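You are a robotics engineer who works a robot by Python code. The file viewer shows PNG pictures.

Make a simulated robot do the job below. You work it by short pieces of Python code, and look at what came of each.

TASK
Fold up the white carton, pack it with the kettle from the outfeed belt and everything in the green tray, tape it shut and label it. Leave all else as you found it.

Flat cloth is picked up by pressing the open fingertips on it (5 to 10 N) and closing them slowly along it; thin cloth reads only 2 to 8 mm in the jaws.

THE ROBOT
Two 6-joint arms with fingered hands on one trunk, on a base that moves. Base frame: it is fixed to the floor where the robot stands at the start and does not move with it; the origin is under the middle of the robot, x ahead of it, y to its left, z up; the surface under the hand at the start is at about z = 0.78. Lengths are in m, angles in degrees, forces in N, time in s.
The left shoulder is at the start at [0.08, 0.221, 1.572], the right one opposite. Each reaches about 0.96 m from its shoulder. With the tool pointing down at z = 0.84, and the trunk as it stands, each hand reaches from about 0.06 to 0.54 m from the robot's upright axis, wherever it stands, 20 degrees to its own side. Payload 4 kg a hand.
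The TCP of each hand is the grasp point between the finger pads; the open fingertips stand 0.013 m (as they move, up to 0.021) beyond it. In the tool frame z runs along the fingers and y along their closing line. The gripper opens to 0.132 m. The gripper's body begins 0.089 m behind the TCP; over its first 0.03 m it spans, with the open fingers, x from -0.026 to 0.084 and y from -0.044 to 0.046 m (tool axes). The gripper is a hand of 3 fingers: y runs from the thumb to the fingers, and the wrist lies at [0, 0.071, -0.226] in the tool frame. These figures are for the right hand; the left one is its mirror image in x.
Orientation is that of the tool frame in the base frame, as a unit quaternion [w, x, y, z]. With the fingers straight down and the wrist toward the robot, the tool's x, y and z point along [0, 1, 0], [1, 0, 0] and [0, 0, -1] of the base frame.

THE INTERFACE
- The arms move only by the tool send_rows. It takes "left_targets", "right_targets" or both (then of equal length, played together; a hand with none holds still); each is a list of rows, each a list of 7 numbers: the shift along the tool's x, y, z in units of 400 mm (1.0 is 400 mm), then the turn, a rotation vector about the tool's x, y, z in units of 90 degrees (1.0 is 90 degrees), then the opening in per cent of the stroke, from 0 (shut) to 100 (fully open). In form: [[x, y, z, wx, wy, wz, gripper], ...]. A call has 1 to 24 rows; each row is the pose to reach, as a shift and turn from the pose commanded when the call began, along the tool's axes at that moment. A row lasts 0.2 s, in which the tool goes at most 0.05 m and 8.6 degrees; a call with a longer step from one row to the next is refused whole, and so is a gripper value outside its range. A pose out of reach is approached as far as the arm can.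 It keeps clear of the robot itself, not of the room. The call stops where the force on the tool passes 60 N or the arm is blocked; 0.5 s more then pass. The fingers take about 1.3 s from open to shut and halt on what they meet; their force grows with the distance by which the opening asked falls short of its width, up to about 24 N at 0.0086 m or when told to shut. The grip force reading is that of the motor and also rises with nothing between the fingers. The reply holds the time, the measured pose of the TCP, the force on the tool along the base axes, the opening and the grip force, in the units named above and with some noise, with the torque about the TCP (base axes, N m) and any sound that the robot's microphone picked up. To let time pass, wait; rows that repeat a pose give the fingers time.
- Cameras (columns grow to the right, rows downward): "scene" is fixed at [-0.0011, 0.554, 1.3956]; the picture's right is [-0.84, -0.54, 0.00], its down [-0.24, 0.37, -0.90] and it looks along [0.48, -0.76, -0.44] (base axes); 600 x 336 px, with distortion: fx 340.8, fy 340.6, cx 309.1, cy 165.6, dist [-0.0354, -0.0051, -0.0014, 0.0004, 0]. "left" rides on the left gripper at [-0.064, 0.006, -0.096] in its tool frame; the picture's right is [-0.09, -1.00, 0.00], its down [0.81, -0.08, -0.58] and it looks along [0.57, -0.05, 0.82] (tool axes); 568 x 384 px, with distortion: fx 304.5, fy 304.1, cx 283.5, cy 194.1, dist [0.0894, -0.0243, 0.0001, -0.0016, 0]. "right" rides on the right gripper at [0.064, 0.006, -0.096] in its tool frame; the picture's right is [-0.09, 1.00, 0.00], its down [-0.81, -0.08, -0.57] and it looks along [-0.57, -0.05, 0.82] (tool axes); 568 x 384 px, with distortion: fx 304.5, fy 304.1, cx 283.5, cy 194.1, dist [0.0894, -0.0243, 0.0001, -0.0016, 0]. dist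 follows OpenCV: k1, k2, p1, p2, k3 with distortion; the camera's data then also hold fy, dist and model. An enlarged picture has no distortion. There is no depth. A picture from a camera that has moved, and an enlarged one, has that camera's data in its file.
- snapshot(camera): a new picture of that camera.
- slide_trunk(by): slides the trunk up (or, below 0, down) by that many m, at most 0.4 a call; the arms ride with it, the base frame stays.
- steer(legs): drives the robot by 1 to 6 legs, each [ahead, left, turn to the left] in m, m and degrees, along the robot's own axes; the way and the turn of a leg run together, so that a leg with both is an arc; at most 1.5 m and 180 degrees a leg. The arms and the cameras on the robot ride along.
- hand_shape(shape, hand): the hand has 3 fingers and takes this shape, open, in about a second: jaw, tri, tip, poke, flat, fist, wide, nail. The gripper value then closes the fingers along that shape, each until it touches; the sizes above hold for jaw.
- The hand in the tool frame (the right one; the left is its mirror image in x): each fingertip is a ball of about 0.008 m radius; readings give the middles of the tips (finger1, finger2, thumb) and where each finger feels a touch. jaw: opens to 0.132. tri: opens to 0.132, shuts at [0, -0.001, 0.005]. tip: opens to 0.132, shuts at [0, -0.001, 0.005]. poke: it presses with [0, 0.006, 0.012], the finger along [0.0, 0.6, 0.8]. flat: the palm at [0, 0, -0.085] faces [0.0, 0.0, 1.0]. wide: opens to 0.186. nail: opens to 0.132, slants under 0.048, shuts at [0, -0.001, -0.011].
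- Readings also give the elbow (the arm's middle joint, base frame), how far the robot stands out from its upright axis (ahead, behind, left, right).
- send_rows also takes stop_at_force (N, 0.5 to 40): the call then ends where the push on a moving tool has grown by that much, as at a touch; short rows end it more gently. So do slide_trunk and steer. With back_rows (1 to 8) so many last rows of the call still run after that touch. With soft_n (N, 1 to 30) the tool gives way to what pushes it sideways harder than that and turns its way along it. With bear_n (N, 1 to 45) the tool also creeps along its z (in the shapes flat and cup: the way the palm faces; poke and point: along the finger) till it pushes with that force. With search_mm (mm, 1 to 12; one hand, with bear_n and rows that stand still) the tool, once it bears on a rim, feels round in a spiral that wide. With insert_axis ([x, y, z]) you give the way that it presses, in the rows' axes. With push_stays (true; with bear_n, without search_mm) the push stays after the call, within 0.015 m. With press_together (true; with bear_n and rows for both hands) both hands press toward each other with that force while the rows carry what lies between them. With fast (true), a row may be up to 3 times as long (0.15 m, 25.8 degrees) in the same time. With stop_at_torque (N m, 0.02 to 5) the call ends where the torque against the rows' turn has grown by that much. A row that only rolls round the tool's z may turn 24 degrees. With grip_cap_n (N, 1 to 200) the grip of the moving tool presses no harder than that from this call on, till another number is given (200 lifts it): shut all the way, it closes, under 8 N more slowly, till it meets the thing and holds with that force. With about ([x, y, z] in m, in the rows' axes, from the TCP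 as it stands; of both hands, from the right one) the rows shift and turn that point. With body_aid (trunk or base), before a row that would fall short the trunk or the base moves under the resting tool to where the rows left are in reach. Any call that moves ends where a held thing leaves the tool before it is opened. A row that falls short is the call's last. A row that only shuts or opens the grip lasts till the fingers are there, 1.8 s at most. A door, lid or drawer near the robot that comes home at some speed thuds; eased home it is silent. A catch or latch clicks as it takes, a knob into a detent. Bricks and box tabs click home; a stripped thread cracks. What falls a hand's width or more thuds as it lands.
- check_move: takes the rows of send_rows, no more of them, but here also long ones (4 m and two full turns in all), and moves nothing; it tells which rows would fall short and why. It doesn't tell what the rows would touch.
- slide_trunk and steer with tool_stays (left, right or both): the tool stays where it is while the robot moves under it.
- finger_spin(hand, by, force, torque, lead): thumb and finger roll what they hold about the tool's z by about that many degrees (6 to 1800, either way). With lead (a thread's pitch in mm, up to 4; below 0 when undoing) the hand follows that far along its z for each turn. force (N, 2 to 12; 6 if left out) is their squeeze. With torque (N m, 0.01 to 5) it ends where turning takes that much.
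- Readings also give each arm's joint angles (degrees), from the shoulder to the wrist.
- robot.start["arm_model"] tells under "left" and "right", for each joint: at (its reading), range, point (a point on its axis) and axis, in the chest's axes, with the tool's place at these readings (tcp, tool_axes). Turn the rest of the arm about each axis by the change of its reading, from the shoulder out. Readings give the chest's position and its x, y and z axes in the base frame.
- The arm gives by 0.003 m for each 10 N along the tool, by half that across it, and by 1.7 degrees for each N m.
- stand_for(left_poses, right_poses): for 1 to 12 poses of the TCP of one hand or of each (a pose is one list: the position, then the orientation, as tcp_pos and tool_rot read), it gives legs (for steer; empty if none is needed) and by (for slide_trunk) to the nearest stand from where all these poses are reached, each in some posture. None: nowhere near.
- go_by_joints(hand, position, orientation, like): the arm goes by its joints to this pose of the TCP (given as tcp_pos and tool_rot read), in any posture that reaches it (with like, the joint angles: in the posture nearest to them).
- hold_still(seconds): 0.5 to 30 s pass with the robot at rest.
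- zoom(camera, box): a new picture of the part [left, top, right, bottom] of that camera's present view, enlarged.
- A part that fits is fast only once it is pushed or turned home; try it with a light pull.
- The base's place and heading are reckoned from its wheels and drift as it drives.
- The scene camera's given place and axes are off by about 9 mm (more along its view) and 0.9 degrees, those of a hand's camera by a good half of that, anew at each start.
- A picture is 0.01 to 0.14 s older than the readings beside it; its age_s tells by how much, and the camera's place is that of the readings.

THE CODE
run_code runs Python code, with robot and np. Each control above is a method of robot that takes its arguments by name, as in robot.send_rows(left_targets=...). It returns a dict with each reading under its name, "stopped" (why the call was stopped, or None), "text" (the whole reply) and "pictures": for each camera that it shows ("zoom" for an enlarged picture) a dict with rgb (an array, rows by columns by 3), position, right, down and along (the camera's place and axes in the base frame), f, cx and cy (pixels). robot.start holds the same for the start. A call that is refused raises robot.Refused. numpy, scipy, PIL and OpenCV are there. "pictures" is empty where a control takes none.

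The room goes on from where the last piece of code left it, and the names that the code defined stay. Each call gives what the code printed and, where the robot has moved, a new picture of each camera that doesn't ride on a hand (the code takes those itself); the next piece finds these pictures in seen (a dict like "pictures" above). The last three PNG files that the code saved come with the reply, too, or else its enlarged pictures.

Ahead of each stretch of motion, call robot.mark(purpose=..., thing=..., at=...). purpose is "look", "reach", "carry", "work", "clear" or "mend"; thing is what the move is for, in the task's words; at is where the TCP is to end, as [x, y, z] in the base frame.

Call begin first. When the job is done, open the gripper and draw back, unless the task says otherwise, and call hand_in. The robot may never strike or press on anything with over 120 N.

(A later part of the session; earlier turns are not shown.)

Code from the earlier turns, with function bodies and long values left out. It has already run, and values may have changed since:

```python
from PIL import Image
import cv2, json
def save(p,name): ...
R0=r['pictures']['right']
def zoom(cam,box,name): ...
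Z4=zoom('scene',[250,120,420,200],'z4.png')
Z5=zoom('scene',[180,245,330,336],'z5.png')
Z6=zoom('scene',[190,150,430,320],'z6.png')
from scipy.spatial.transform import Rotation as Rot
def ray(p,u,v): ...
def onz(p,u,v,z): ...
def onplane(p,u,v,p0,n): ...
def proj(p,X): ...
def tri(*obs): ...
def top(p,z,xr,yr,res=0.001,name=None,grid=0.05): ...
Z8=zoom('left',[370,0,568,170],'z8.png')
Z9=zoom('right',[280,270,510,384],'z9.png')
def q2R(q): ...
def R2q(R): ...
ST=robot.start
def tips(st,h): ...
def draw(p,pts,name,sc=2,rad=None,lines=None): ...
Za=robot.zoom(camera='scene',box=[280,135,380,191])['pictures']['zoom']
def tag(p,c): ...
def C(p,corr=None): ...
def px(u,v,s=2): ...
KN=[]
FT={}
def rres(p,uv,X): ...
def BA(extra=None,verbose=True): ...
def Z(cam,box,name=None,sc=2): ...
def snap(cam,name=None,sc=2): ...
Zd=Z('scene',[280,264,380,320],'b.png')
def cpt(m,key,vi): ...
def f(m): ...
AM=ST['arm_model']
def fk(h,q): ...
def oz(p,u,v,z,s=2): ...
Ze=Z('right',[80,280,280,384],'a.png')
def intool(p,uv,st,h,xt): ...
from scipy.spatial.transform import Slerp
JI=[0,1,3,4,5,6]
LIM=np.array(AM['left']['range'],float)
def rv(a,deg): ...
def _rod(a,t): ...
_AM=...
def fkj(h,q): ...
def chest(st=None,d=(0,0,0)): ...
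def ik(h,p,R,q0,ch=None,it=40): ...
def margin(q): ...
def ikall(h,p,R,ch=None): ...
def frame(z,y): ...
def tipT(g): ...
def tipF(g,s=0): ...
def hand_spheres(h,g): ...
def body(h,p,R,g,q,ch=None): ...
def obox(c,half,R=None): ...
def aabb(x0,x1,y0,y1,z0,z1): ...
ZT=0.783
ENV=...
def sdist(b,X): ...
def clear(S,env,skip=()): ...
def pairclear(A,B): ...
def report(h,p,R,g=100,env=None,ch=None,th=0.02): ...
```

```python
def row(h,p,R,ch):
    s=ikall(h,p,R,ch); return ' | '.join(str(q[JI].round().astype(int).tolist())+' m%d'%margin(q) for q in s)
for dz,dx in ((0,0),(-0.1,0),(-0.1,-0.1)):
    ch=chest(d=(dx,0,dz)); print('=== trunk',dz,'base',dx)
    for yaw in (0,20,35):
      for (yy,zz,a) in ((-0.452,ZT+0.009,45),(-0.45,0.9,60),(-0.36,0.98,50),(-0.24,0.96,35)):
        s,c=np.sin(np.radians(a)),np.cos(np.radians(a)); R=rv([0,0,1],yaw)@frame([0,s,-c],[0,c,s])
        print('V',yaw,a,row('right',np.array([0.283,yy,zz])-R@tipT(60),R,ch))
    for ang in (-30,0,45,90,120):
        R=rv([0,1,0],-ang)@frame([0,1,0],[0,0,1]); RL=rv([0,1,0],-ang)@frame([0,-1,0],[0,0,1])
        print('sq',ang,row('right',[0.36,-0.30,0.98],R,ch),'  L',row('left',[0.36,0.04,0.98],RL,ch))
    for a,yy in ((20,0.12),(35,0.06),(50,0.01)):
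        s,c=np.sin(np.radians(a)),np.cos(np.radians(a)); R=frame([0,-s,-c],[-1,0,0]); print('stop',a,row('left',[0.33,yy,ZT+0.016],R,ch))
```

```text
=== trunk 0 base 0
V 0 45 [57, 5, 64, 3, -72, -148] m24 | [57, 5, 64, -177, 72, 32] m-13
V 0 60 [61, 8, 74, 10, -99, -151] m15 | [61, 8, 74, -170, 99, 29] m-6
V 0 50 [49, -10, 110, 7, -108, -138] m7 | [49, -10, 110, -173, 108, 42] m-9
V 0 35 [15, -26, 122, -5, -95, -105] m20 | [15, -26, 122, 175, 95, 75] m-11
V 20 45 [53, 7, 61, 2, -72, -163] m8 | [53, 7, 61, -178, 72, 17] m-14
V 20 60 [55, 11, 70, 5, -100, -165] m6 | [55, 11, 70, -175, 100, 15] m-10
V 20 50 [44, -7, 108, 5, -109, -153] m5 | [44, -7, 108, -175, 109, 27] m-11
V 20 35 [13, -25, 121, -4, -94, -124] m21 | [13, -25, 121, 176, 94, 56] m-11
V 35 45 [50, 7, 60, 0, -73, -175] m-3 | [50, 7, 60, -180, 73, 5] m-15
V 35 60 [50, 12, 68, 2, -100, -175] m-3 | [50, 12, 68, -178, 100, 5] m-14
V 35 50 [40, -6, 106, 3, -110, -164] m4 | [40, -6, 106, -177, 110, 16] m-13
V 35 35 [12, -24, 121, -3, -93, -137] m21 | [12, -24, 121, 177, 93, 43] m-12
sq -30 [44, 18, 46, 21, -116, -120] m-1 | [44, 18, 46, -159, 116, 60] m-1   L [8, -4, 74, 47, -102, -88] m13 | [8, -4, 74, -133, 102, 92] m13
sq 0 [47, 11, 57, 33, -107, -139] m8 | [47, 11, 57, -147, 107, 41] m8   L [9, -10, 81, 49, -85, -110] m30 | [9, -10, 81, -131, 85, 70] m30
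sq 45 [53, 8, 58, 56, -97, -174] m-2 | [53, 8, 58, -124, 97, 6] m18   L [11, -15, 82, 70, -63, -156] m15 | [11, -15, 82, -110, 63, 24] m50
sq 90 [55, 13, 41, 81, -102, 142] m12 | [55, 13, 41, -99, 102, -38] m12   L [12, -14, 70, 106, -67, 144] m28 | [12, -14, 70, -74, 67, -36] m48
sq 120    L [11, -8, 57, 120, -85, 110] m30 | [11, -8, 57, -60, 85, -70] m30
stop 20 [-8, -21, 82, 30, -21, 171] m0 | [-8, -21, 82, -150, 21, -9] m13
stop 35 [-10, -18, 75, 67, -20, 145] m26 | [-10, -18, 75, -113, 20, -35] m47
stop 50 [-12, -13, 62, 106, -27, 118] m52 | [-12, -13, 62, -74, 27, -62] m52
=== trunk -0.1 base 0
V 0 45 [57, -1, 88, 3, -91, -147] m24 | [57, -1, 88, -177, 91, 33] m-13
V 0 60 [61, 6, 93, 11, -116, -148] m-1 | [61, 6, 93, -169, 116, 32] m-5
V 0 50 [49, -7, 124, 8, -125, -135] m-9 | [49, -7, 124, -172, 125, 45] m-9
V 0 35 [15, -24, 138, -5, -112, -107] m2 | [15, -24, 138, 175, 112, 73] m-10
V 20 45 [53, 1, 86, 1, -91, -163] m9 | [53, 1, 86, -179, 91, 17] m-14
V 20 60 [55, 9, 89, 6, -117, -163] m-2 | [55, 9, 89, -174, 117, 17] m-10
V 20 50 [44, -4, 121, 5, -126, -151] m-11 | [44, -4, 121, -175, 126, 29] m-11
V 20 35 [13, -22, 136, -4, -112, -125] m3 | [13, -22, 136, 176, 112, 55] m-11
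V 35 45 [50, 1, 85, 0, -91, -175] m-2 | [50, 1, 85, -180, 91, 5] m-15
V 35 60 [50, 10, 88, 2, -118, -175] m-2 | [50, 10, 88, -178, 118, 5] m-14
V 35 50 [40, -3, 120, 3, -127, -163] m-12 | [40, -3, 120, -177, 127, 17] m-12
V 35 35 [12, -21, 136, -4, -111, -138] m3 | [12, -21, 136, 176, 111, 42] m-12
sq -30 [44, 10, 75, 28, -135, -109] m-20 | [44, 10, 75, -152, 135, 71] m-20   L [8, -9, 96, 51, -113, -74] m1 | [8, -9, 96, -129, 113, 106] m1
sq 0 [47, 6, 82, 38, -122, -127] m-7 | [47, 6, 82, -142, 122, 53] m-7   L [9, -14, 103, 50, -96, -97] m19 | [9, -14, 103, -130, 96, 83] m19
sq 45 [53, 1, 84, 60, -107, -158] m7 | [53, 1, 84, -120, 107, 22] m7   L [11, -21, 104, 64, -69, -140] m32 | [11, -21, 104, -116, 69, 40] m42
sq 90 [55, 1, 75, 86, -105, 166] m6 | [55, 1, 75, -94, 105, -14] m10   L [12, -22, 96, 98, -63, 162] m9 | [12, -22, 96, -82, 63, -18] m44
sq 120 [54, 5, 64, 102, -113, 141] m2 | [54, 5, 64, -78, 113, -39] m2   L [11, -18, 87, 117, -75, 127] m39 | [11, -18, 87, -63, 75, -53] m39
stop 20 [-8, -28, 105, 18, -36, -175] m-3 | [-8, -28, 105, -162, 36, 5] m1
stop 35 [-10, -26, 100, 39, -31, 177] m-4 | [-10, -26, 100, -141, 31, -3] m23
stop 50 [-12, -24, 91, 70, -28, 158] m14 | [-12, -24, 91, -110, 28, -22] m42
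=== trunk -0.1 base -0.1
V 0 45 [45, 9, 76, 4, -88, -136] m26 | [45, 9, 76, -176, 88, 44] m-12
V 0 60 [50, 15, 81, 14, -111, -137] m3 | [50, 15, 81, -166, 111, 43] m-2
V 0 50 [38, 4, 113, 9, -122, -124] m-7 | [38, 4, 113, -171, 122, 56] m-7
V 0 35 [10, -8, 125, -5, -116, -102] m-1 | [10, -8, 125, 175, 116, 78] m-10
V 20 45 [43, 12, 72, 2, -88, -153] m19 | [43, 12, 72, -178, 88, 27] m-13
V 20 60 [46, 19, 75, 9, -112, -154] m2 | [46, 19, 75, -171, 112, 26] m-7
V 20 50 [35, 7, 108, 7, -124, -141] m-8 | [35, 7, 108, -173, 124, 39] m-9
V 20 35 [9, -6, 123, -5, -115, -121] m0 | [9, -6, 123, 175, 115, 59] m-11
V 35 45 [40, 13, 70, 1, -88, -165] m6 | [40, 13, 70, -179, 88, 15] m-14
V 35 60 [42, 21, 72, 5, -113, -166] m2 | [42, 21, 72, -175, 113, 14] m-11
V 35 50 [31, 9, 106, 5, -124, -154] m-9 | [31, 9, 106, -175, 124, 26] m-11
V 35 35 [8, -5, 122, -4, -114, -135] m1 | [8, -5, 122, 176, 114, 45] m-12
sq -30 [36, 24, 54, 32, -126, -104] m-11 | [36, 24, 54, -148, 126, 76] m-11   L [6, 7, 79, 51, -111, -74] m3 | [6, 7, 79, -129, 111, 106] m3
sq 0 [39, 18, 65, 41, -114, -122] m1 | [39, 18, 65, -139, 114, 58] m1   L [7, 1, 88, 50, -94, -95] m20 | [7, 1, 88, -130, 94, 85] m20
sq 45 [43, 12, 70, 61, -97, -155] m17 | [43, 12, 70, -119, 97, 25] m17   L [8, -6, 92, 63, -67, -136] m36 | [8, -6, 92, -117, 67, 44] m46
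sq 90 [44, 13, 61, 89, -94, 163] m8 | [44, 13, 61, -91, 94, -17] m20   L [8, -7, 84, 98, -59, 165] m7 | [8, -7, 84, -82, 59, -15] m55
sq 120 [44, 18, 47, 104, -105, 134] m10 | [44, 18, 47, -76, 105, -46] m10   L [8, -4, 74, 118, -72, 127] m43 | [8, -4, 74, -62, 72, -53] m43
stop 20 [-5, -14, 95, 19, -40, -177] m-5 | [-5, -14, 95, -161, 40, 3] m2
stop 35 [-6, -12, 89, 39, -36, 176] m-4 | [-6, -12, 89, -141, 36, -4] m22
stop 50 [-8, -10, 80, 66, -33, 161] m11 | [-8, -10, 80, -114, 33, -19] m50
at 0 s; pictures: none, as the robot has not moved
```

```python
from scipy.interpolate import PchipInterpolator
HS=('left','right')
CUR=dict(ST)
CMD={h:[np.array(ST[h+'_tcp_pos']),q2R(ST[h+'_tool_rot']),100.] for h in HS}
def meas(h,st=None):
    st=st or CUR; return np.array(st[h+'_tcp_pos']),q2R(st[h+'_tool_rot'])
def resync(h,comp=True):
    p,R=meas(h); F=R.T@np.array(CUR[h+'_force'])
    if comp and np.linalg.norm(F)>2.5: p=p-R@(F*np.array([0.00015,0.00015,0.0003]))
    CMD[h][0],CMD[h][1]=p,R
def ang(Ra,Rb): return np.degrees(Rot.from_matrix(Ra.T@Rb).magnitude())
def dense(keys,ts=None,N=200):
    # keys: list of (p,R,g); returns a function of s in 0..1
    ts=np.array(ts if ts is not None else np.concatenate([[0],np.cumsum([max(np.linalg.norm(b[0]-a[0])/0.05,ang(a[1],b[1])/8.6,0.05) for a,b in zip(keys[:-1],keys[1:])])]),float); ts=ts/ts[-1]
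    P=PchipInterpolator(ts,np.array([k[0] for k in keys])); G=PchipInterpolator(ts,[k[2] for k in keys]); SL=Slerp(ts,Rot.from_matrix([k[1] for k in keys]))
    return lambda s:(P(s),SL(min(max(s,0),1)).as_matrix(),float(np.clip(G(s),0,100)))
def ease(n,e=0.2):
    t=(np.arange(n)+0.5)/n; v=np.minimum(1,np.minimum(t,1-t)/e+0.15) if e else np.ones(n); s=np.cumsum(v); return s/s[-1]
def steps(start,seq):
    a=[start]+list(seq); return max(np.linalg.norm(y[0]-x[0]) for x,y in zip(a[:-1],a[1:])),max(ang(x[1],y[1]) for x,y in zip(a[:-1],a[1:]))
def plan(keys,v=0.045,w=8.2,n=None,e=0.2,ts=None,start=None):
    # keys: {hand:[(p,R,g),...]}
    st={h:(start[h] if start and h in start else tuple(CMD[h])) for h in keys}
    fs={h:dense([st[h]]+[(np.array(p,float),R,g) for p,R,g in keys[h]],(ts or {}).get(h)) for h in keys}
    for m in range(n or 2,200):
        out={h:[fs[h](s) for s in ease(m,e)] for h in keys}
        if all(steps(st[h],out[h])[0]<=v and steps(st[h],out[h])[1]<=w for h in keys): return out
def check(seqs,env=None,ch=None,q0=None,th=0.015,skip=(),quiet=False,envf=None):
    ch=ch or chest(CUR); env=ENV if env is None else env; B={}; res={}
    n=max(len(s) for s in seqs.values())
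    for h in HS:
        q=np.array((q0 or {}).get(h,CUR[h+'_joint angles']),float); seq=seqs.get(h)
        if seq is None: B[h]=[body(h,*CMD[h],q,ch)]*n; continue
        B[h]=[]; mm=(999,0,0); worst={}; emax=0; dq=0
        for i,(p,R,g) in enumerate(seq):
            q2,e_=ik(h,p,R,q,ch); dq=max(dq,abs(q2-q).max()); q=q2; emax=max(emax,e_)
            for j in JI:
                m=min(q[j]-LIM[j,0],LIM[j,1]-q[j])
                if m<mm[0]: mm=(round(m,1),'J%d'%(j+1),i)
            S=body(h,p,R,g,q,ch); B[h].append(S)
            for k,v in clear(S,{**env,**(envf(i) if envf else {})},skip).items():
                if v[0]<worst.get(k,(th,))[0]: worst[k]=(round(float(v[0]),3),v[1],i)
        res[h]=q
        if not quiet: print(h,len(seq),'rows; margin',mm,'ikerr %.4f'%emax,'dq %.0f'%dq,'end',q[JI].round().astype(int).tolist(),worst)
    d=min((pairclear(a,b)+(i,) for i,(a,b) in enumerate(zip(B['left'],B['right']))),key=lambda t:t[0])
    if d[0]<0.05 and not quiet: print('arms',round(d[0],3),d[1:])
    return res
def torows(h,seq):
    p0,R0,_=CMD[h]; return [[float(x) for x in list(R0.T@(p-p0)/0.4)+list(Rot.from_matrix(R0.T@R).as_rotvec()/(np.pi/2))+[g]] for p,R,g in seq]
def upd(r):
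    CUR.update({k:v for k,v in r.items() if k not in('pictures',)}); return r
def status(hs=HS):
    for h in hs:
        p,R=meas(h); print(h[0],'tcp',p,'err',((p-CMD[h][0])*1000).round(1),'%.1f deg'%ang(R,CMD[h][1]),'F',CUR[h+'_force'],'T',CUR[h+'_torque'],'w',CUR[h+'_grip_width'],'gf',CUR[h+'_grip_force'],'q',np.array(CUR[h+'_joint angles'])[JI].round().astype(int).tolist())
KNOWN=set(ST.keys())
def extras(r):
    for ln in r['text'].split('\n'):
        if ln.split(':')[0] not in KNOWN: print('  >>',ln)
def run(seqs,hold=0,quiet=False,**kw):
    seqs={h:list(s)+[s[-1]]*hold for h,s in seqs.items()}
    n=len(next(iter(seqs.values()))); k=int(np.ceil(n/24)); cuts=np.linspace(0,n,k+1).round().astype(int)
    for a,b in zip(cuts[:-1],cuts[1:]):
        r=upd(robot.send_rows(**{h+'_targets':torows(h,s[a:b]) for h,s in seqs.items()},**kw))
        for h,s in seqs.items(): CMD[h]=[np.array(s[b-1][0]),s[b-1][1],s[b-1][2]]
        if not quiet: extras(r)
        if r['stopped'] or 'bear_n' in kw or 'soft_n' in kw:
            for h in seqs: resync(h)
        if r['stopped']: print('STOPPED:',r['stopped']); break
    if not quiet: print('t',CUR['t']); status(list(seqs))
    return r
def ori(h,pitch,tilt=0,yaw=0):
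    # start orientation, pitched forward, tilted to point inward, yawed inward (degrees)
    m=1 if h=='right' else -1
    return rv([0,0,1],m*yaw)@rv([0,1,0],-pitch)@rv([1,0,0],m*tilt)@frame([0,0,-1],[1,0,0])
def at_tip(X,R,g,which='thumb',s=0): return (np.array(X,float)-R@(tipT(g) if which=='thumb' else tipF(g,s)),R,g)
print('label',[oz(Z4,*uv,0.863) for uv in [(127,304),(196,251),(300,357)]],oz(Za,160,339,0.863),oz(Za,68,340,0.858))
print('tray corner',[oz(Ze,*uv,0.802) for uv in [(126,300),(140,285),(160,280),(280,555)]],'fold',oz(Ze,162,253,0.80))
RL=ori('left',25,10); RR=ori('right',30,0)
pl=plan({'left':[at_tip([0.42,0.135,0.90],ori('left',15,5),70),at_tip([0.35,0.126,0.815],RL,50)],'right':[at_tip([0.31,-0.43,0.87],ori('right',22,0),60),at_tip([0.287,-0.461,0.82],RR,40)]},v=0.035)
check(pl)
```

```text
label [array([ 0.7237, -0.3208,  0.863 ]), array([ 0.7323, -0.3927,  0.863 ]), array([ 0.611 , -0.3147,  0.863 ])] [ 0.61  -0.315  0.863] [ 0.6393 -0.309   0.858 ]
tray corner [array([ 0.3079, -0.4569,  0.802 ]), array([ 0.3117, -0.4534,  0.802 ]), array([ 0.3153, -0.4524,  0.802 ]), array([ 0.3042, -0.5318,  0.802 ])] fold [ 0.3163 -0.4485  0.8   ]
left 12 rows; margin (np.float64(-7.5), 'J6', 2) ikerr 0.0002 dq 18 end [-11, -11, 86, 10, -88, 4] {}
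right 12 rows; margin (np.float64(0.1), 'J6', 1) ikerr 0.0000 dq 7 end [52, -8, 84, -8, -82, -51] {'lid': (0.01, 'tip', 11)}
at 0 s; pictures: none, as the robot has not moved
```

```python
RL=ori('left',25,10); RR=ori('right',30,0,8)
kl=[at_tip([0.47,0.16,0.91],ori('left',17,5),75),at_tip([0.352,0.127,0.812],RL,50)]
kr=[at_tip([0.32,-0.42,0.86],ori('right',22,0,4),60),at_tip([0.286,-0.460,0.822],RR,35)]
pl=plan({'left':kl,'right':kr},v=0.038)
check(pl,th=0.025)
print(robot.check_move(left_targets=torows('left',pl['left']),right_targets=torows('right',pl['right']))['text'])
```

```text
left 10 rows; margin (np.float64(-4.2), 'J6', 1) ikerr 0.0002 dq 20 end [-11, -11, 85, 10, -88, 4] {'roll': (0.017, 'tip', 9), 'table': (0.021, 'tip', 9), 'handle': (0.024, 'thumb', 9)}
right 10 rows; margin (np.float64(0.7), 'J6', 0) ikerr 0.0000 dq 8 end [53, -8, 84, -9, -80, -59] {'lid': (0.019, 'fing', 9), 'tray': (0.024, 'tip', 9)}
left hand would fall short: row 1, 2, 3, 4, 5, 6, 7, 8, 9, 10 (row 1: joint 5 at its end (1 is at the shoulder); short by 0.007 m and 1.0 degrees; another posture of the arm reaches the last pose; with body_aid the robot looks for a place from which the rows are in reach)
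left fingertips at the last pose, as now bent (base frame): [[0.453, 0.115, 0.864], [0.455, 0.139, 0.86], [0.318, 0.127, 0.8]]
right fingertips at the last pose, as now bent (base frame): [[0.375, -0.435, 0.874], [0.379, -0.458, 0.874], [0.249, -0.465, 0.8]]
at 0 s; pictures: scene
```

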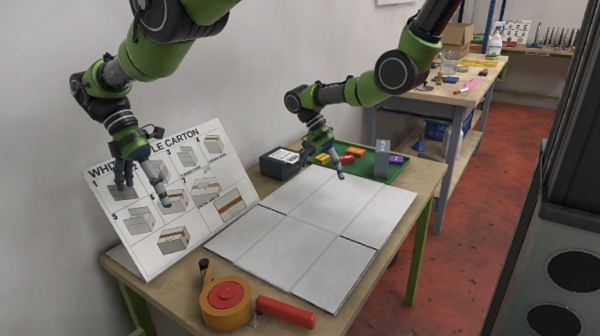

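```python
kl=[(np.array([0.62,0.19,0.97]),ori('left',10,1),95),at_tip([0.43,0.145,0.875],ori('left',22,6),70),at_tip([0.352,0.127,0.812],RL,50)]
pl=plan({'left':kl,'right':kr},v=0.038)
check(pl,th=0.025)
t=robot.check_move(left_targets=torows('left',pl['left']),right_targets=torows('right',pl['right']))['text']; print(t)
if 'fall short' not in t:
    robot.mark(purpose='reach',thing='white carton',at=[float(x) for x in pl['right'][-1][0]])
    r=run(pl,hold=1)
    print(r['text'])
    L1=snap('left','a.png'); R1=snap('right','b.png'); ST1=dict(CUR)
```

```text
left 11 rows; margin (np.float64(0.7), 'J6', 1) ikerr 0.0002 dq 19 end [-11, -11, 85, 10, -88, 4] {'roll': (0.017, 'tip', 10), 'table': (0.021, 'tip', 10), 'handle': (0.024, 'thumb', 10)}
right 11 rows; margin (np.float64(0.7), 'J6', 0) ikerr 0.0000 dq 7 end [53, -8, 84, -9, -80, -59] {'lid': (0.019, 'fing', 10), 'tray': (0.024, 'tip', 10)}
left hand would fall short: row 2, 3, 4, 5, 6, 7, 8 (row 2: joint 5 at its end (1 is at the shoulder); short by 0.017 m and 3.0 degrees; another posture of the arm reaches the last pose; with body_aid the robot looks for a place from which the rows are in reach)
left fingertips at the last pose, as now bent (base frame): [[0.453, 0.115, 0.864], [0.455, 0.139, 0.86], [0.318, 0.127, 0.8]]
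right fingertips at the last pose, as now bent (base frame): [[0.375, -0.435, 0.874], [0.379, -0.458, 0.874], [0.249, -0.465, 0.8]]
at 0 s; pictures: scene
```

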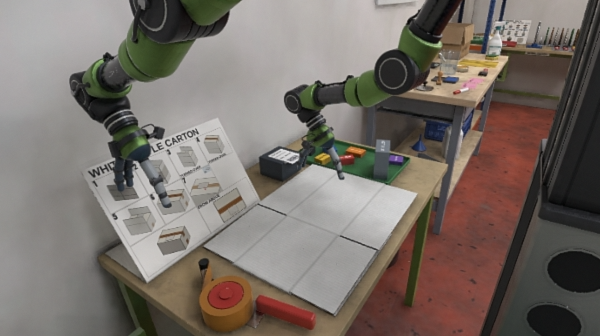

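```python
kl=[(np.array([0.635,0.195,0.975]),ori('left',14,1),95),at_tip([0.45,0.145,0.865],ori('left',28,6),70),at_tip([0.352,0.127,0.812],RL,50)]
pl=plan({'left':kl,'right':kr},v=0.038)
check(pl,th=0.025)
def cm(pl):
    n=len(next(iter(pl.values()))); idx=np.unique(np.linspace(0,n-1,min(n,24)).round().astype(int))
    t=robot.check_move(**{h+'_targets':torows(h,[s[i] for i in idx]) for h,s in pl.items()})['text']
    bad=[l for l in t.split('\n') if 'fall short' in l]
    for l in bad: print(l)
    return not bad
if cm(pl):
    robot.mark(purpose='reach',thing='white carton',at=[float(x) for x in pl['right'][-1][0]])
    r=run(pl,hold=1)
    print(r['text'])
    L1=snap('left','a.png'); R1=snap('right','b.png'); ST1=dict(CUR)
```

```text
left 14 rows; margin (np.float64(2.0), 'J6', 1) ikerr 0.0004 dq 20 end [-11, -11, 85, 10, -88, 4] {'roll': (0.017, 'tip', 13), 'roller': (0.024, 'tip', 11), 'table': (0.021, 'tip', 13), 'handle': (0.024, 'thumb', 13)}
right 14 rows; margin (np.float64(0.7), 'J6', 0) ikerr 0.0002 dq 6 end [53, -9, 84, -9, -80, -59] {'lid': (0.019, 'fing', 13), 'tray': (0.024, 'tip', 13)}
  >> left joints allow a turn about the tool's z of: [180.0, -160.0]
  >> right joints allow a turn about the tool's z of: [250.0, -80.0]
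t 4.2
l tcp [0.3848 0.1261 0.8356] err [-3.6 -1.6  2.3] 0.2 deg F [0.9, 0.2, -0.5] T [0.0, 0.03, -0.02] w 0.0657 gf 0.1 q [-11, -12, 85, 10, -88, 4]
r tcp [ 0.312  -0.4579  0.8406] err [ 0.5 -1.5 -0.9] 0.1 deg F [0.8, -0.1, 0.4] T [0.02, 0.01, 0.02] w 0.0464 gf 0.1 q [54, -9, 84, -9, -80, -60]
t: 4.2
left_tcp_pos: [0.3848, 0.1261, 0.8356]
left_tool_rot: [0.212, 0.702, 0.674, 0.093]
left_force: [0.9, 0.2, -0.5]
left_torque: [0.0, 0.03, -0.02]
left_grip_width: 0.0657
left_grip_force: 0.1
left_shape: jaw
left_fingertips: [[-0.0121, 0.0406, 0.0051], [0.0114, 0.0408, 0.0048], [0.0, -0.042, 0.004]]
left_joint angles: [-11.3, -11.6, 0.0, 85.4, 10.4, -87.5, 4.0]
left_elbow: [0.0421, 0.2303, 1.1973]
right_tcp_pos: [0.312, -0.4579, 0.8406]
right_tool_rot: [0.169, 0.634, 0.729, 0.196]
right_force: [0.8, -0.1, 0.4]
right_torque: [0.02, 0.01, 0.02]
right_grip_width: 0.0464
right_grip_force: 0.1
right_shape: jaw
right_fingertips: [[0.0111, 0.0308, 0.0048], [-0.0128, 0.0309, 0.0052], [0.0003, -0.0319, 0.0039]]
right_joint angles: [53.6, -8.6, 0.0, 83.7, -8.9, -80.0, -59.5]
right_elbow: [0.0695, -0.204, 1.1944]
left joints allow a turn about the tool's z of: [180.0, -160.0]
right joints allow a turn about the tool's z of: [250.0, -80.0]
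trunk travel left (down, up): [-0.825, 0.015]
robot x, y, heading: [-0.0029, 0.0033, 0.1]
stands out: [0.44, 0.29, 0.304, 0.521]
chest position: [0.0011, 0.0003, 1.5732]
chest axes: [[1.0, 0.0, -0.001], [0.0, 1.0, 0.0004], [0.001, -0.0004, 1.0]]
at 4 s; pictures: scene, a.png, b.png
```

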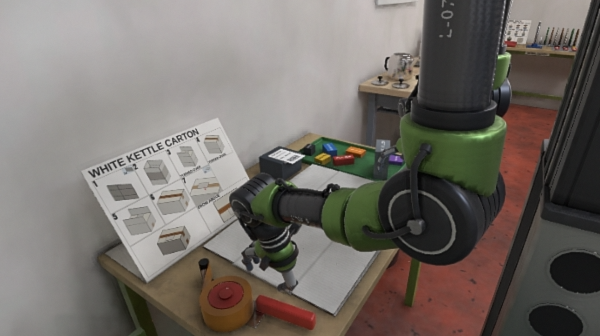

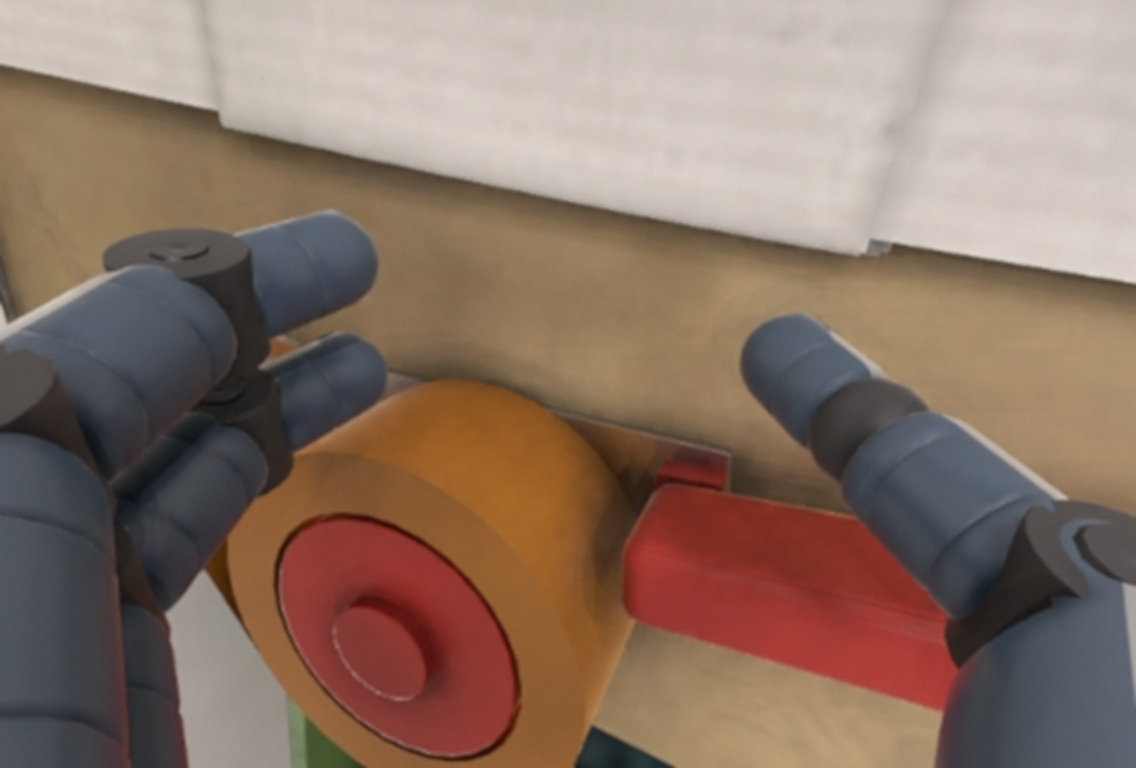

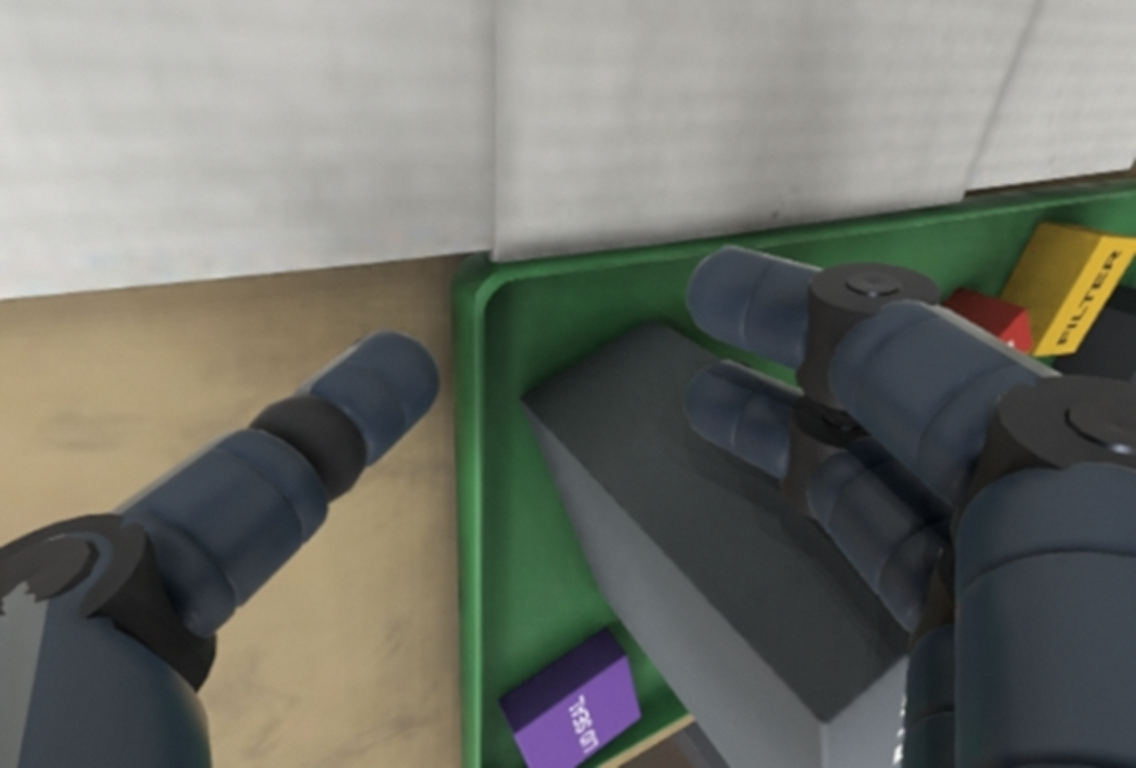

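```python
def sheetview(ps,name):
    n=np.array([-np.sin(np.radians(60.5)),0,np.cos(np.radians(60.5))]); up=np.array([np.cos(np.radians(60.5)),0,np.sin(np.radians(60.5))])
    res=0.0003; a=np.arange(0.28,-0.19,-res); b=np.arange(0.32,-0.01,-res); A,B=np.meshgrid(a,b)
    Pw=np.array([0.652,0,0.784])+A.reshape(-1,1)*np.array([0.03,1,0])-np.array([0.03*0.26,0,0])+B.reshape(-1,1)*up
    out=np.zeros(A.shape+(3,),np.uint8)
    for p in ps:
        uv=proj(C(p),Pw).reshape(*A.shape,2).astype(np.float32); H_,W_=p['rgb'].shape[:2]
        ok=(uv[...,0]>1)&(uv[...,0]<W_-2)&(uv[...,1]>1)&(uv[...,1]<H_-2); out[ok]=cv2.remap(p['rgb'],uv[...,0],uv[...,1],cv2.INTER_CUBIC)[ok]
    Image.fromarray(out).save(name)
ps=[Z('scene',[x,y,x+100,y+56]) for x in (75,160) for y in (112,160,210,240)]
sheetview(ps,'a.png')
Zt=Z('scene',[295,135,405,196],'b.png')
FT['cNearFoldR'].append((R1,px(493,261)))
FT['cFarFoldR']=[(Z9,px(188,281)),(R1,px(965,202))]
FT['lidb1']=[(Ze,px(597,291)),(R1,px(655,323))]
FT['lidb2']=[(Ze,px(359,364)),(R1,px(524,401)),(Z4,px(965,471))]
FT['f2'].append((R1,px(1107,236)))
FT['cNearFoldL']=[(Zd,px(118,335)),(L1,px(866,255))]
FT['cFarFoldL']=[(Z5,px(445,133)),(L1,px(221,126))]
FT['hub'].append((L1,px(378,652)))
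FT['plateR']=[(Z5,px(673,492)),(L1,px(731,454))]
for X,uv in zip(tips(ST1,'left'),[(338,253),(350,368),(783,357)]): KN.append((L1,px(*uv),X,0.002))
for X,uv in zip(tips(ST1,'right'),[(730,290),(720,398),(397,375)]): KN.append((R1,px(*uv),X,0.002))
P=BA()
print(tips(ST1,'left'),tips(ST1,'right'))
```

```text
scene [-0.0005 -0.0057  0.0003] [-1.1873  0.4107  1.0593]
left [0.0001 0.0045 0.0062] [-0.2034  0.5591  0.2064]
right [0.002  0.0013 0.0043] [-0.018  -0.2424 -0.4059]
cFarR [ 0.6181 -0.4591  0.7956] [1.1, 0.3]
cNearFoldR [ 0.315  -0.4494  0.8008] [1.4, 0.4, 0.3]
f1 [ 0.6273 -0.489   0.8086] [0.5, 0.2]
f2 [ 0.5872 -0.4786  0.8111] [0.4, 0.1, 0.2]
f3 [ 0.6223 -0.5531  0.8037] [0.1, 0.0]
pol [ 0.4856 -0.5563  0.8149] [0.0, 0.0]
pol2 [ 0.5058 -0.5802  0.8134] [0.7, 0.3]
polb [ 0.4853 -0.5584  0.7867] [0.5, 0.2]
blue [ 0.5763 -0.5871  0.815 ] [0.5, 0.2]
roller [0.5356 0.1716 0.8365] [0.1, 0.1]
hub [0.4236 0.2162 0.84  ] [1.1, 0.2, 0.5]
blade1 [0.5207 0.1959 0.8365] [0.1, 0.1]
blade2 [0.5136 0.1854 0.836 ] [0.0, 0.0]
sheetin [0.6535 0.2492 0.7904] [0.8, 0.3]
sheet5 [0.698  0.2483 0.8666] [0.8, 0.3]
s5a [0.7079 0.2329 0.8854] [0.1, 0.1]
s5b [0.7294 0.2316 0.9218] [0.1, 0.0]
s5c [0.7369 0.2086 0.9366] [0.1, 0.0]
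s8 [0.6645 0.1929 0.8129] [0.3, 0.1]
cFarFoldR [ 0.5011 -0.4575  0.7976] [0.3, 0.3]
lidb1 [ 0.3745 -0.4826  0.788 ] [0.2, 0.2]
lidb2 [ 0.3281 -0.498   0.7891] [0.0, 0.0, 0.1]
cNearFoldL [0.3382 0.11   0.7895] [0.5, 0.2]
cFarFoldL [0.515  0.1046 0.7877] [0.5, 0.2]
plateR [0.3561 0.1722 0.7727] [2.7, 0.5]
[1.7, 1.1, 2.2, 1.2, 0.4, 0.6, 0.3, 1.4, 0.6, 0.5, 0.7, 1.1, 2.3, 2.0, 0.9, 0.6, 0.9, 1.0]
[[0.4228 0.1132 0.8501]
 [0.4246 0.1364 0.8468]
 [0.3484 0.1255 0.8143]] [[ 0.3392 -0.4429  0.8519]
 [ 0.3429 -0.4665  0.8515]
 [ 0.2865 -0.4611  0.8213]]
at 4 s; pictures: a.png, b.png
```

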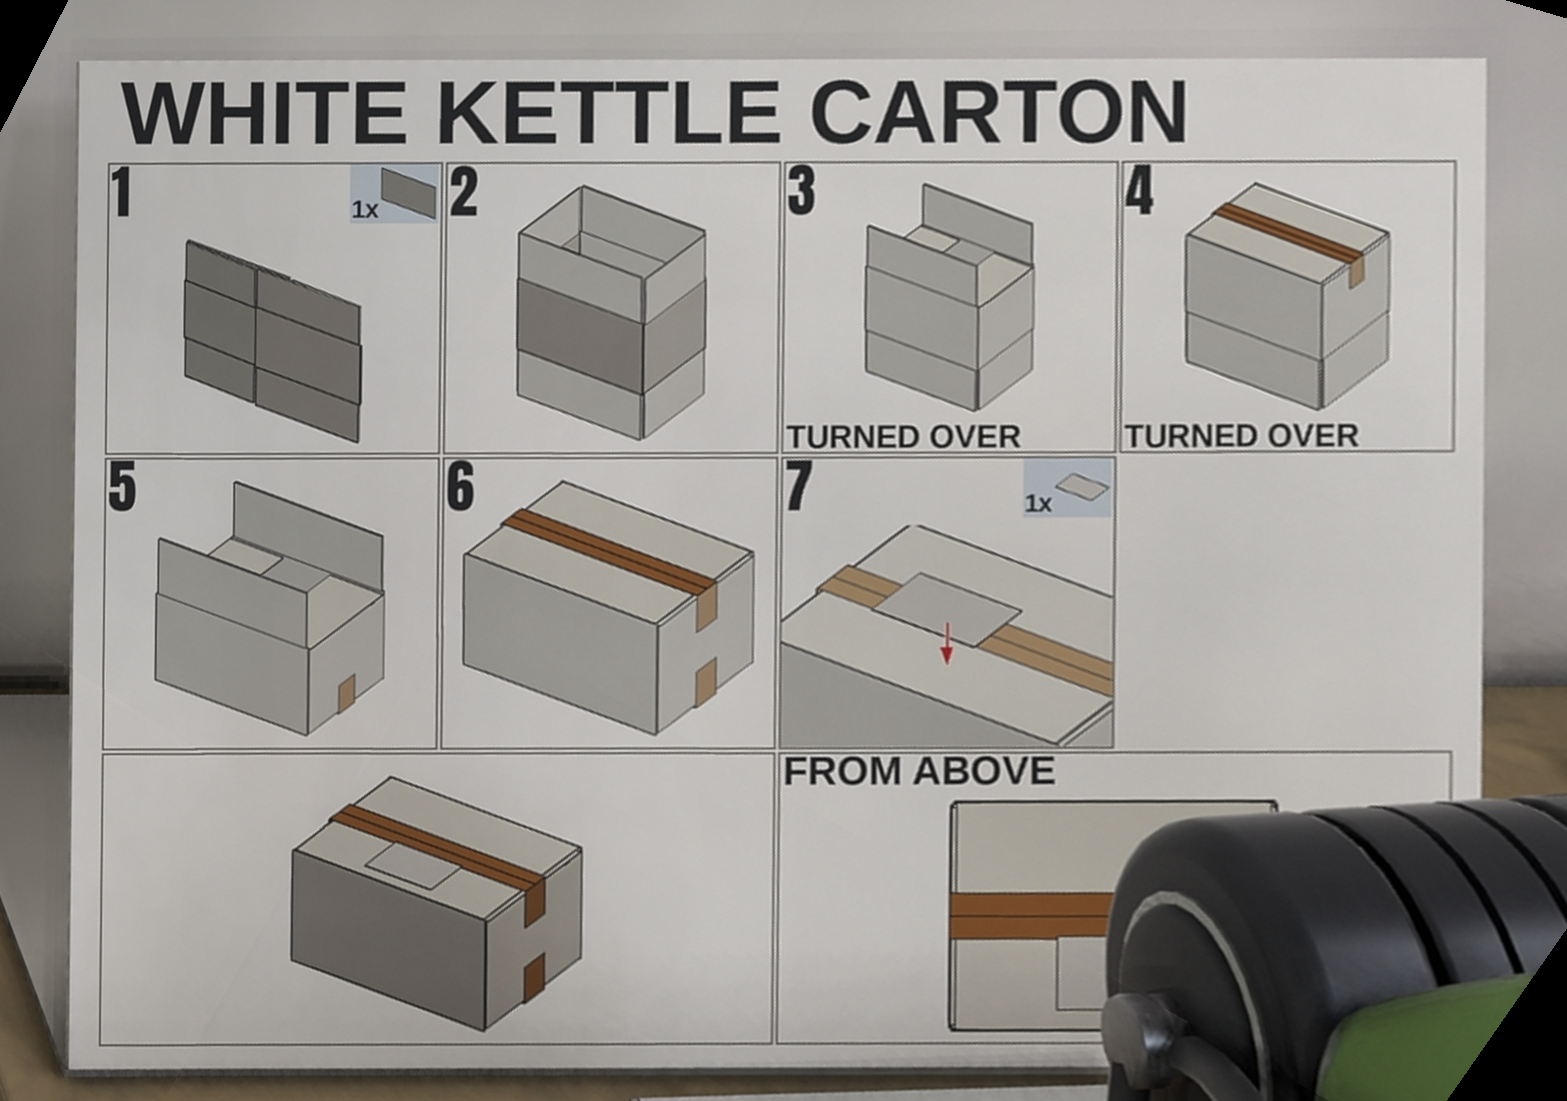

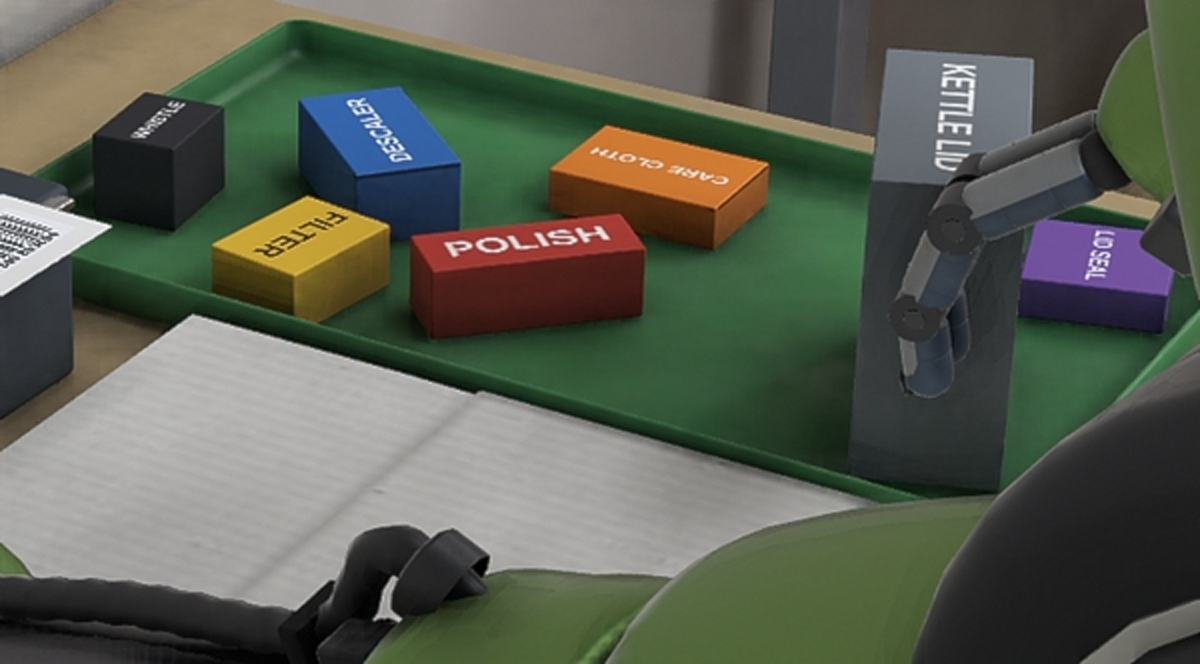

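```python
del FT['plateR']; P=BA(verbose=False)
for h in HS: resync(h)
def thumb(h): return tips(CUR,h)[2]
def move_tip(h,X,R=None,g=None):
    R=CMD[h][1] if R is None else R; g=CMD[h][2] if g is None else g
    return at_tip(X,R,g)
pl=plan({'left':[move_tip('left',[0.353,0.1215,0.803]),move_tip('left',[0.353,0.1215,0.784])],'right':[move_tip('right',[0.289,-0.459,0.805]),move_tip('right',[0.289,-0.459,0.786])]},v=0.004,e=0)
check(pl,th=0.01)
robot.mark(purpose='reach',thing='white carton',at=[float(x) for x in pl['right'][-1][0]])
r=run(pl,stop_at_force=2.5)
print(thumb('left'),thumb('right'))
```

```text
left 10 rows; margin (np.float64(27.8), 'J6', 0) ikerr 0.0001 dq 2 end [-12, -8, 77, 11, -82, 4] {'table': (-0.007, 'tip', 9)}
right 10 rows; margin (np.float64(35.5), 'J6', 0) ikerr 0.0001 dq 2 end [53, -5, 74, -9, -74, -58] {'table': (-0.005, 'tip', 9), 'tray': (0.007, 'tip', 9)}
  >> left_touch: [-, -, [0.0046, -0.046, 0.0135]]
  >> left joints allow a turn about the tool's z of: [170.0, -150.0]
  >> right joints allow a turn about the tool's z of: [250.0, -80.0]
  >> stopped in row 10 (left hand): the force on the tool changed by as much as was asked; the commanded pose now lies on the row's line, as far along as the tool got
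STOPPED: stopped in row 10 (left hand): the force on the tool changed by as much as was asked; the commanded pose now lies on the row's line, as far along as the tool got
t 6.7
l tcp [0.3888 0.1231 0.8125] err [0. 0. 0.] 0.0 deg F [-0.1, -0.1, 0.8] T [0.02, 0.08, 0.01] w 0.0656 gf 0.0 q [-12, -9, 79, 11, -84, 4]
r tcp [ 0.3138 -0.4542  0.8152] err [0. 0. 0.] 0.0 deg F [0.1, 0.7, 0.0] T [-0.01, 0.01, 0.01] w 0.0464 gf 0.1 q [53, -7, 78, -9, -76, -58]
[0.3523 0.1225 0.7913] [ 0.2883 -0.4574  0.7959]
at 7 s; pictures: scene
```

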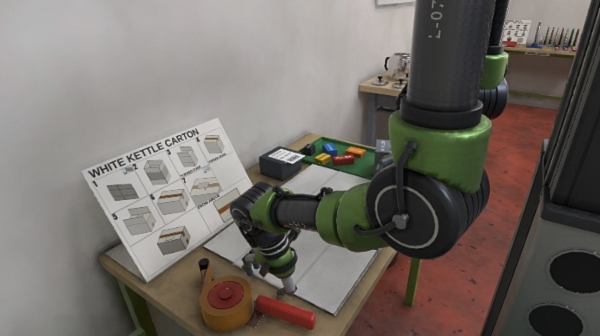

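```python
KNOWN|={"left joints allow a turn about the tool's z of","right joints allow a turn about the tool's z of"}
ZT=0.7815; ENV['table']=aabb(0.17,0.86,-0.74,0.29,0.74,ZT)
pl=plan({'left':[move_tip('left',[0.352,0.121,0.7915]),move_tip('left',[0.352,0.114,0.7915])],'right':[move_tip('right',[0.289,-0.456,0.7925]),move_tip('right',[0.289,-0.446,0.7925])]},v=0.0015,e=0)
robot.mark(purpose='reach',thing='white carton',at=[float(x) for x in pl['right'][-1][0]])
r=run(pl,hold=2,stop_at_force=5)
print(thumb('left'),thumb('right'))
L2=snap('left','a.png'); R2=snap('right','b.png')
```

```text
>> left_touch: [-, -, [-0.0061, -0.0457, 0.0099]]
  >> right_touch: [-, -, [0.0066, -0.0312, 0.0045]]
  >> stopped in row 13 (right hand): the force on the tool changed by as much as was asked; the commanded pose now lies on the row's line, as far along as the tool got
STOPPED: stopped in row 13 (right hand): the force on the tool changed by as much as was asked; the commanded pose now lies on the row's line, as far along as the tool got
t 9.7
l tcp [0.39   0.1191 0.8129] err [0. 0. 0.] 0.0 deg F [0.2, 2.0, 0.5] T [0.04, 0.05, -0.09] w 0.0655 gf 0.0 q [-13, -9, 79, 11, -84, 5]
r tcp [ 0.3144 -0.4466  0.8111] err [0. 0. 0.] 0.0 deg F [-0.9, -2.3, 0.2] T [-0.01, 0.02, 0.04] w 0.0468 gf 0.0 q [52, -8, 77, -9, -75, -57]
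[0.3536 0.1186 0.7916] [ 0.2889 -0.4499  0.7918]
at 10 s; pictures: scene, a.png, b.png
```

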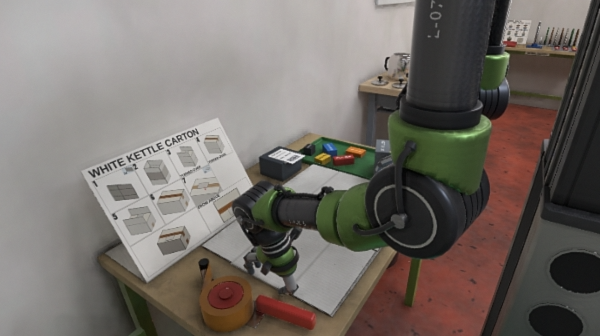

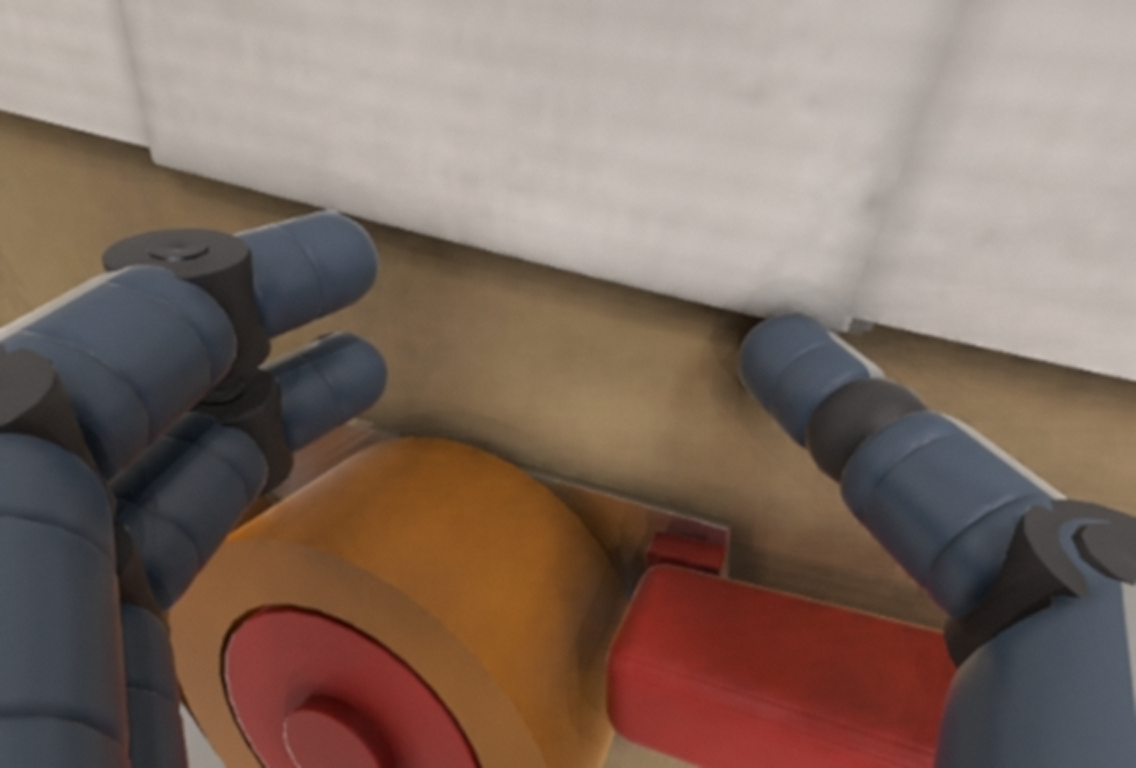

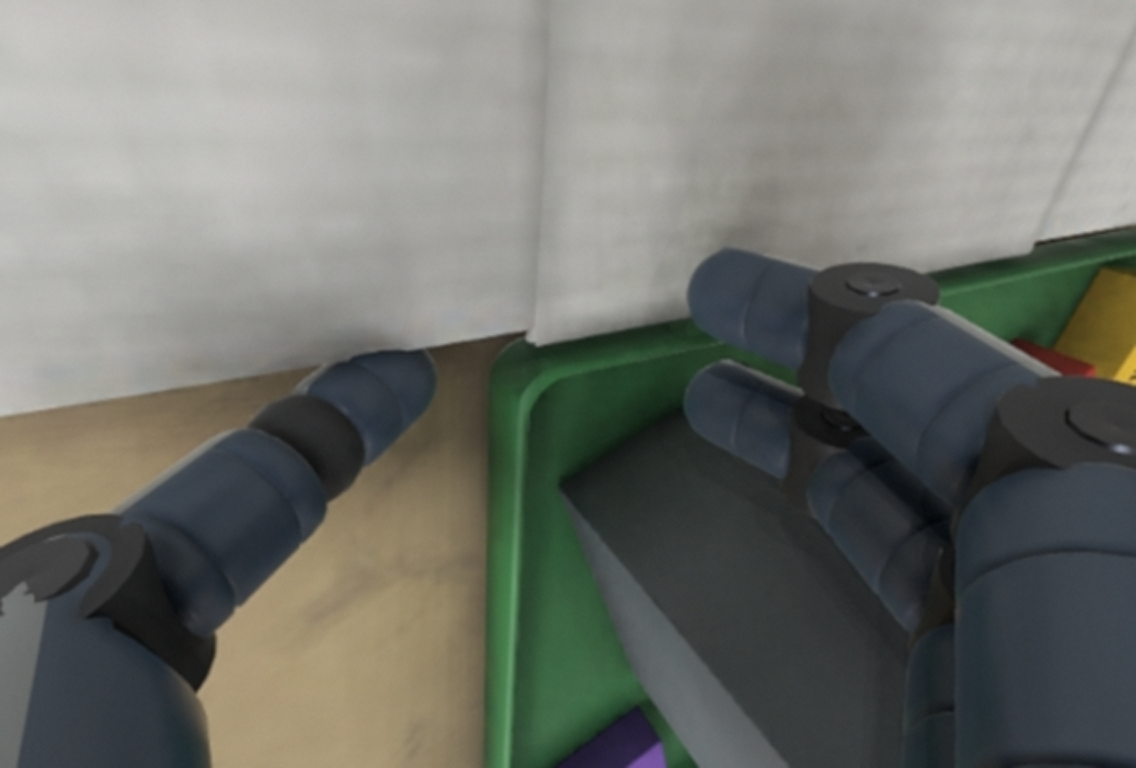

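```python
Wc=0.2295; Lc=0.329; Hc=0.180; Fc=0.115
yL0,yR0=thumb('left')[1],thumb('right')[1]; D0=yL0-yR0; th0=np.radians(2.5)
def arc(th): t=np.radians(th); return Wc*(np.cos(th0)-np.cos(t)),Wc*(np.sin(t)-np.sin(th0))
sl=[];sr=[]
for th,dx,pre in [(2.5,0,0.0015),(2.8,0,0.003),(3.5,-0.002,0.003),(4.3,-0.006,0.003),(5.2,-0.011,0.003),(6.1,-0.016,0.003),(7,-0.021,0.003),(8,-0.026,0.003),(9,-0.031,0.003),(10,-0.036,0.003),(11,-0.04,0.003)]:
    dy,dz=arc(th)
    sl.append(move_tip('left',[0.3536+dx,yL0-dy-pre/2,0.7916])); sr.append(move_tip('right',[0.2889+dx,yR0+pre/2,0.7918+dz]))
pl={'left':sl,'right':sr}; check(pl,th=0.01)
robot.mark(purpose='work',thing='white carton',at=[float(x) for x in sr[-1][0]])
r=run(pl,hold=2,stop_at_force=25)
print(thumb('left'),thumb('right'))
L2=snap('left','a.png'); R2=snap('right','b.png')
```

```text
left 11 rows; margin (np.float64(31.3), 'J6', 0) ikerr 0.0001 dq 1 end [-16, -14, 83, 11, -82, 8] {'table': (0.002, 'tip', 0)}
right 11 rows; margin (np.float64(35.4), 'J6', 10) ikerr 0.0001 dq 1 end [58, -13, 88, -10, -80, -63] {'table': (0.002, 'tip', 0)}
  >> left_mean force: [2.41, 9.25, 1.43]
  >> left_touch: [-, -, [-0.0061, -0.045, 0.0101]]
  >> right_mean force: [-0.73, -8.92, -0.73]
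  >> right_touch: [-, -, [0.0064, -0.0316, 0.0049]]
t 13.0
l tcp [0.3481 0.115  0.8149] err [-1.9  1.4  2. ] 0.5 deg F [2.1, 9.6, 2.4] T [0.23, -0.01, -0.28] w 0.0656 gf 0.0 q [-16, -15, 84, 11, -82, 8]
r tcp [ 0.2759 -0.4476  0.8448] err [ 1.4 -2.8 -0.2] 0.4 deg F [-1.1, -8.6, -0.5] T [-0.16, 0.03, 0.26] w 0.0468 gf 0.0 q [58, -13, 89, -10, -79, -64]
[0.3117 0.1149 0.7935] [ 0.2505 -0.4511  0.8254]
at 13 s; pictures: scene, a.png, b.png
```

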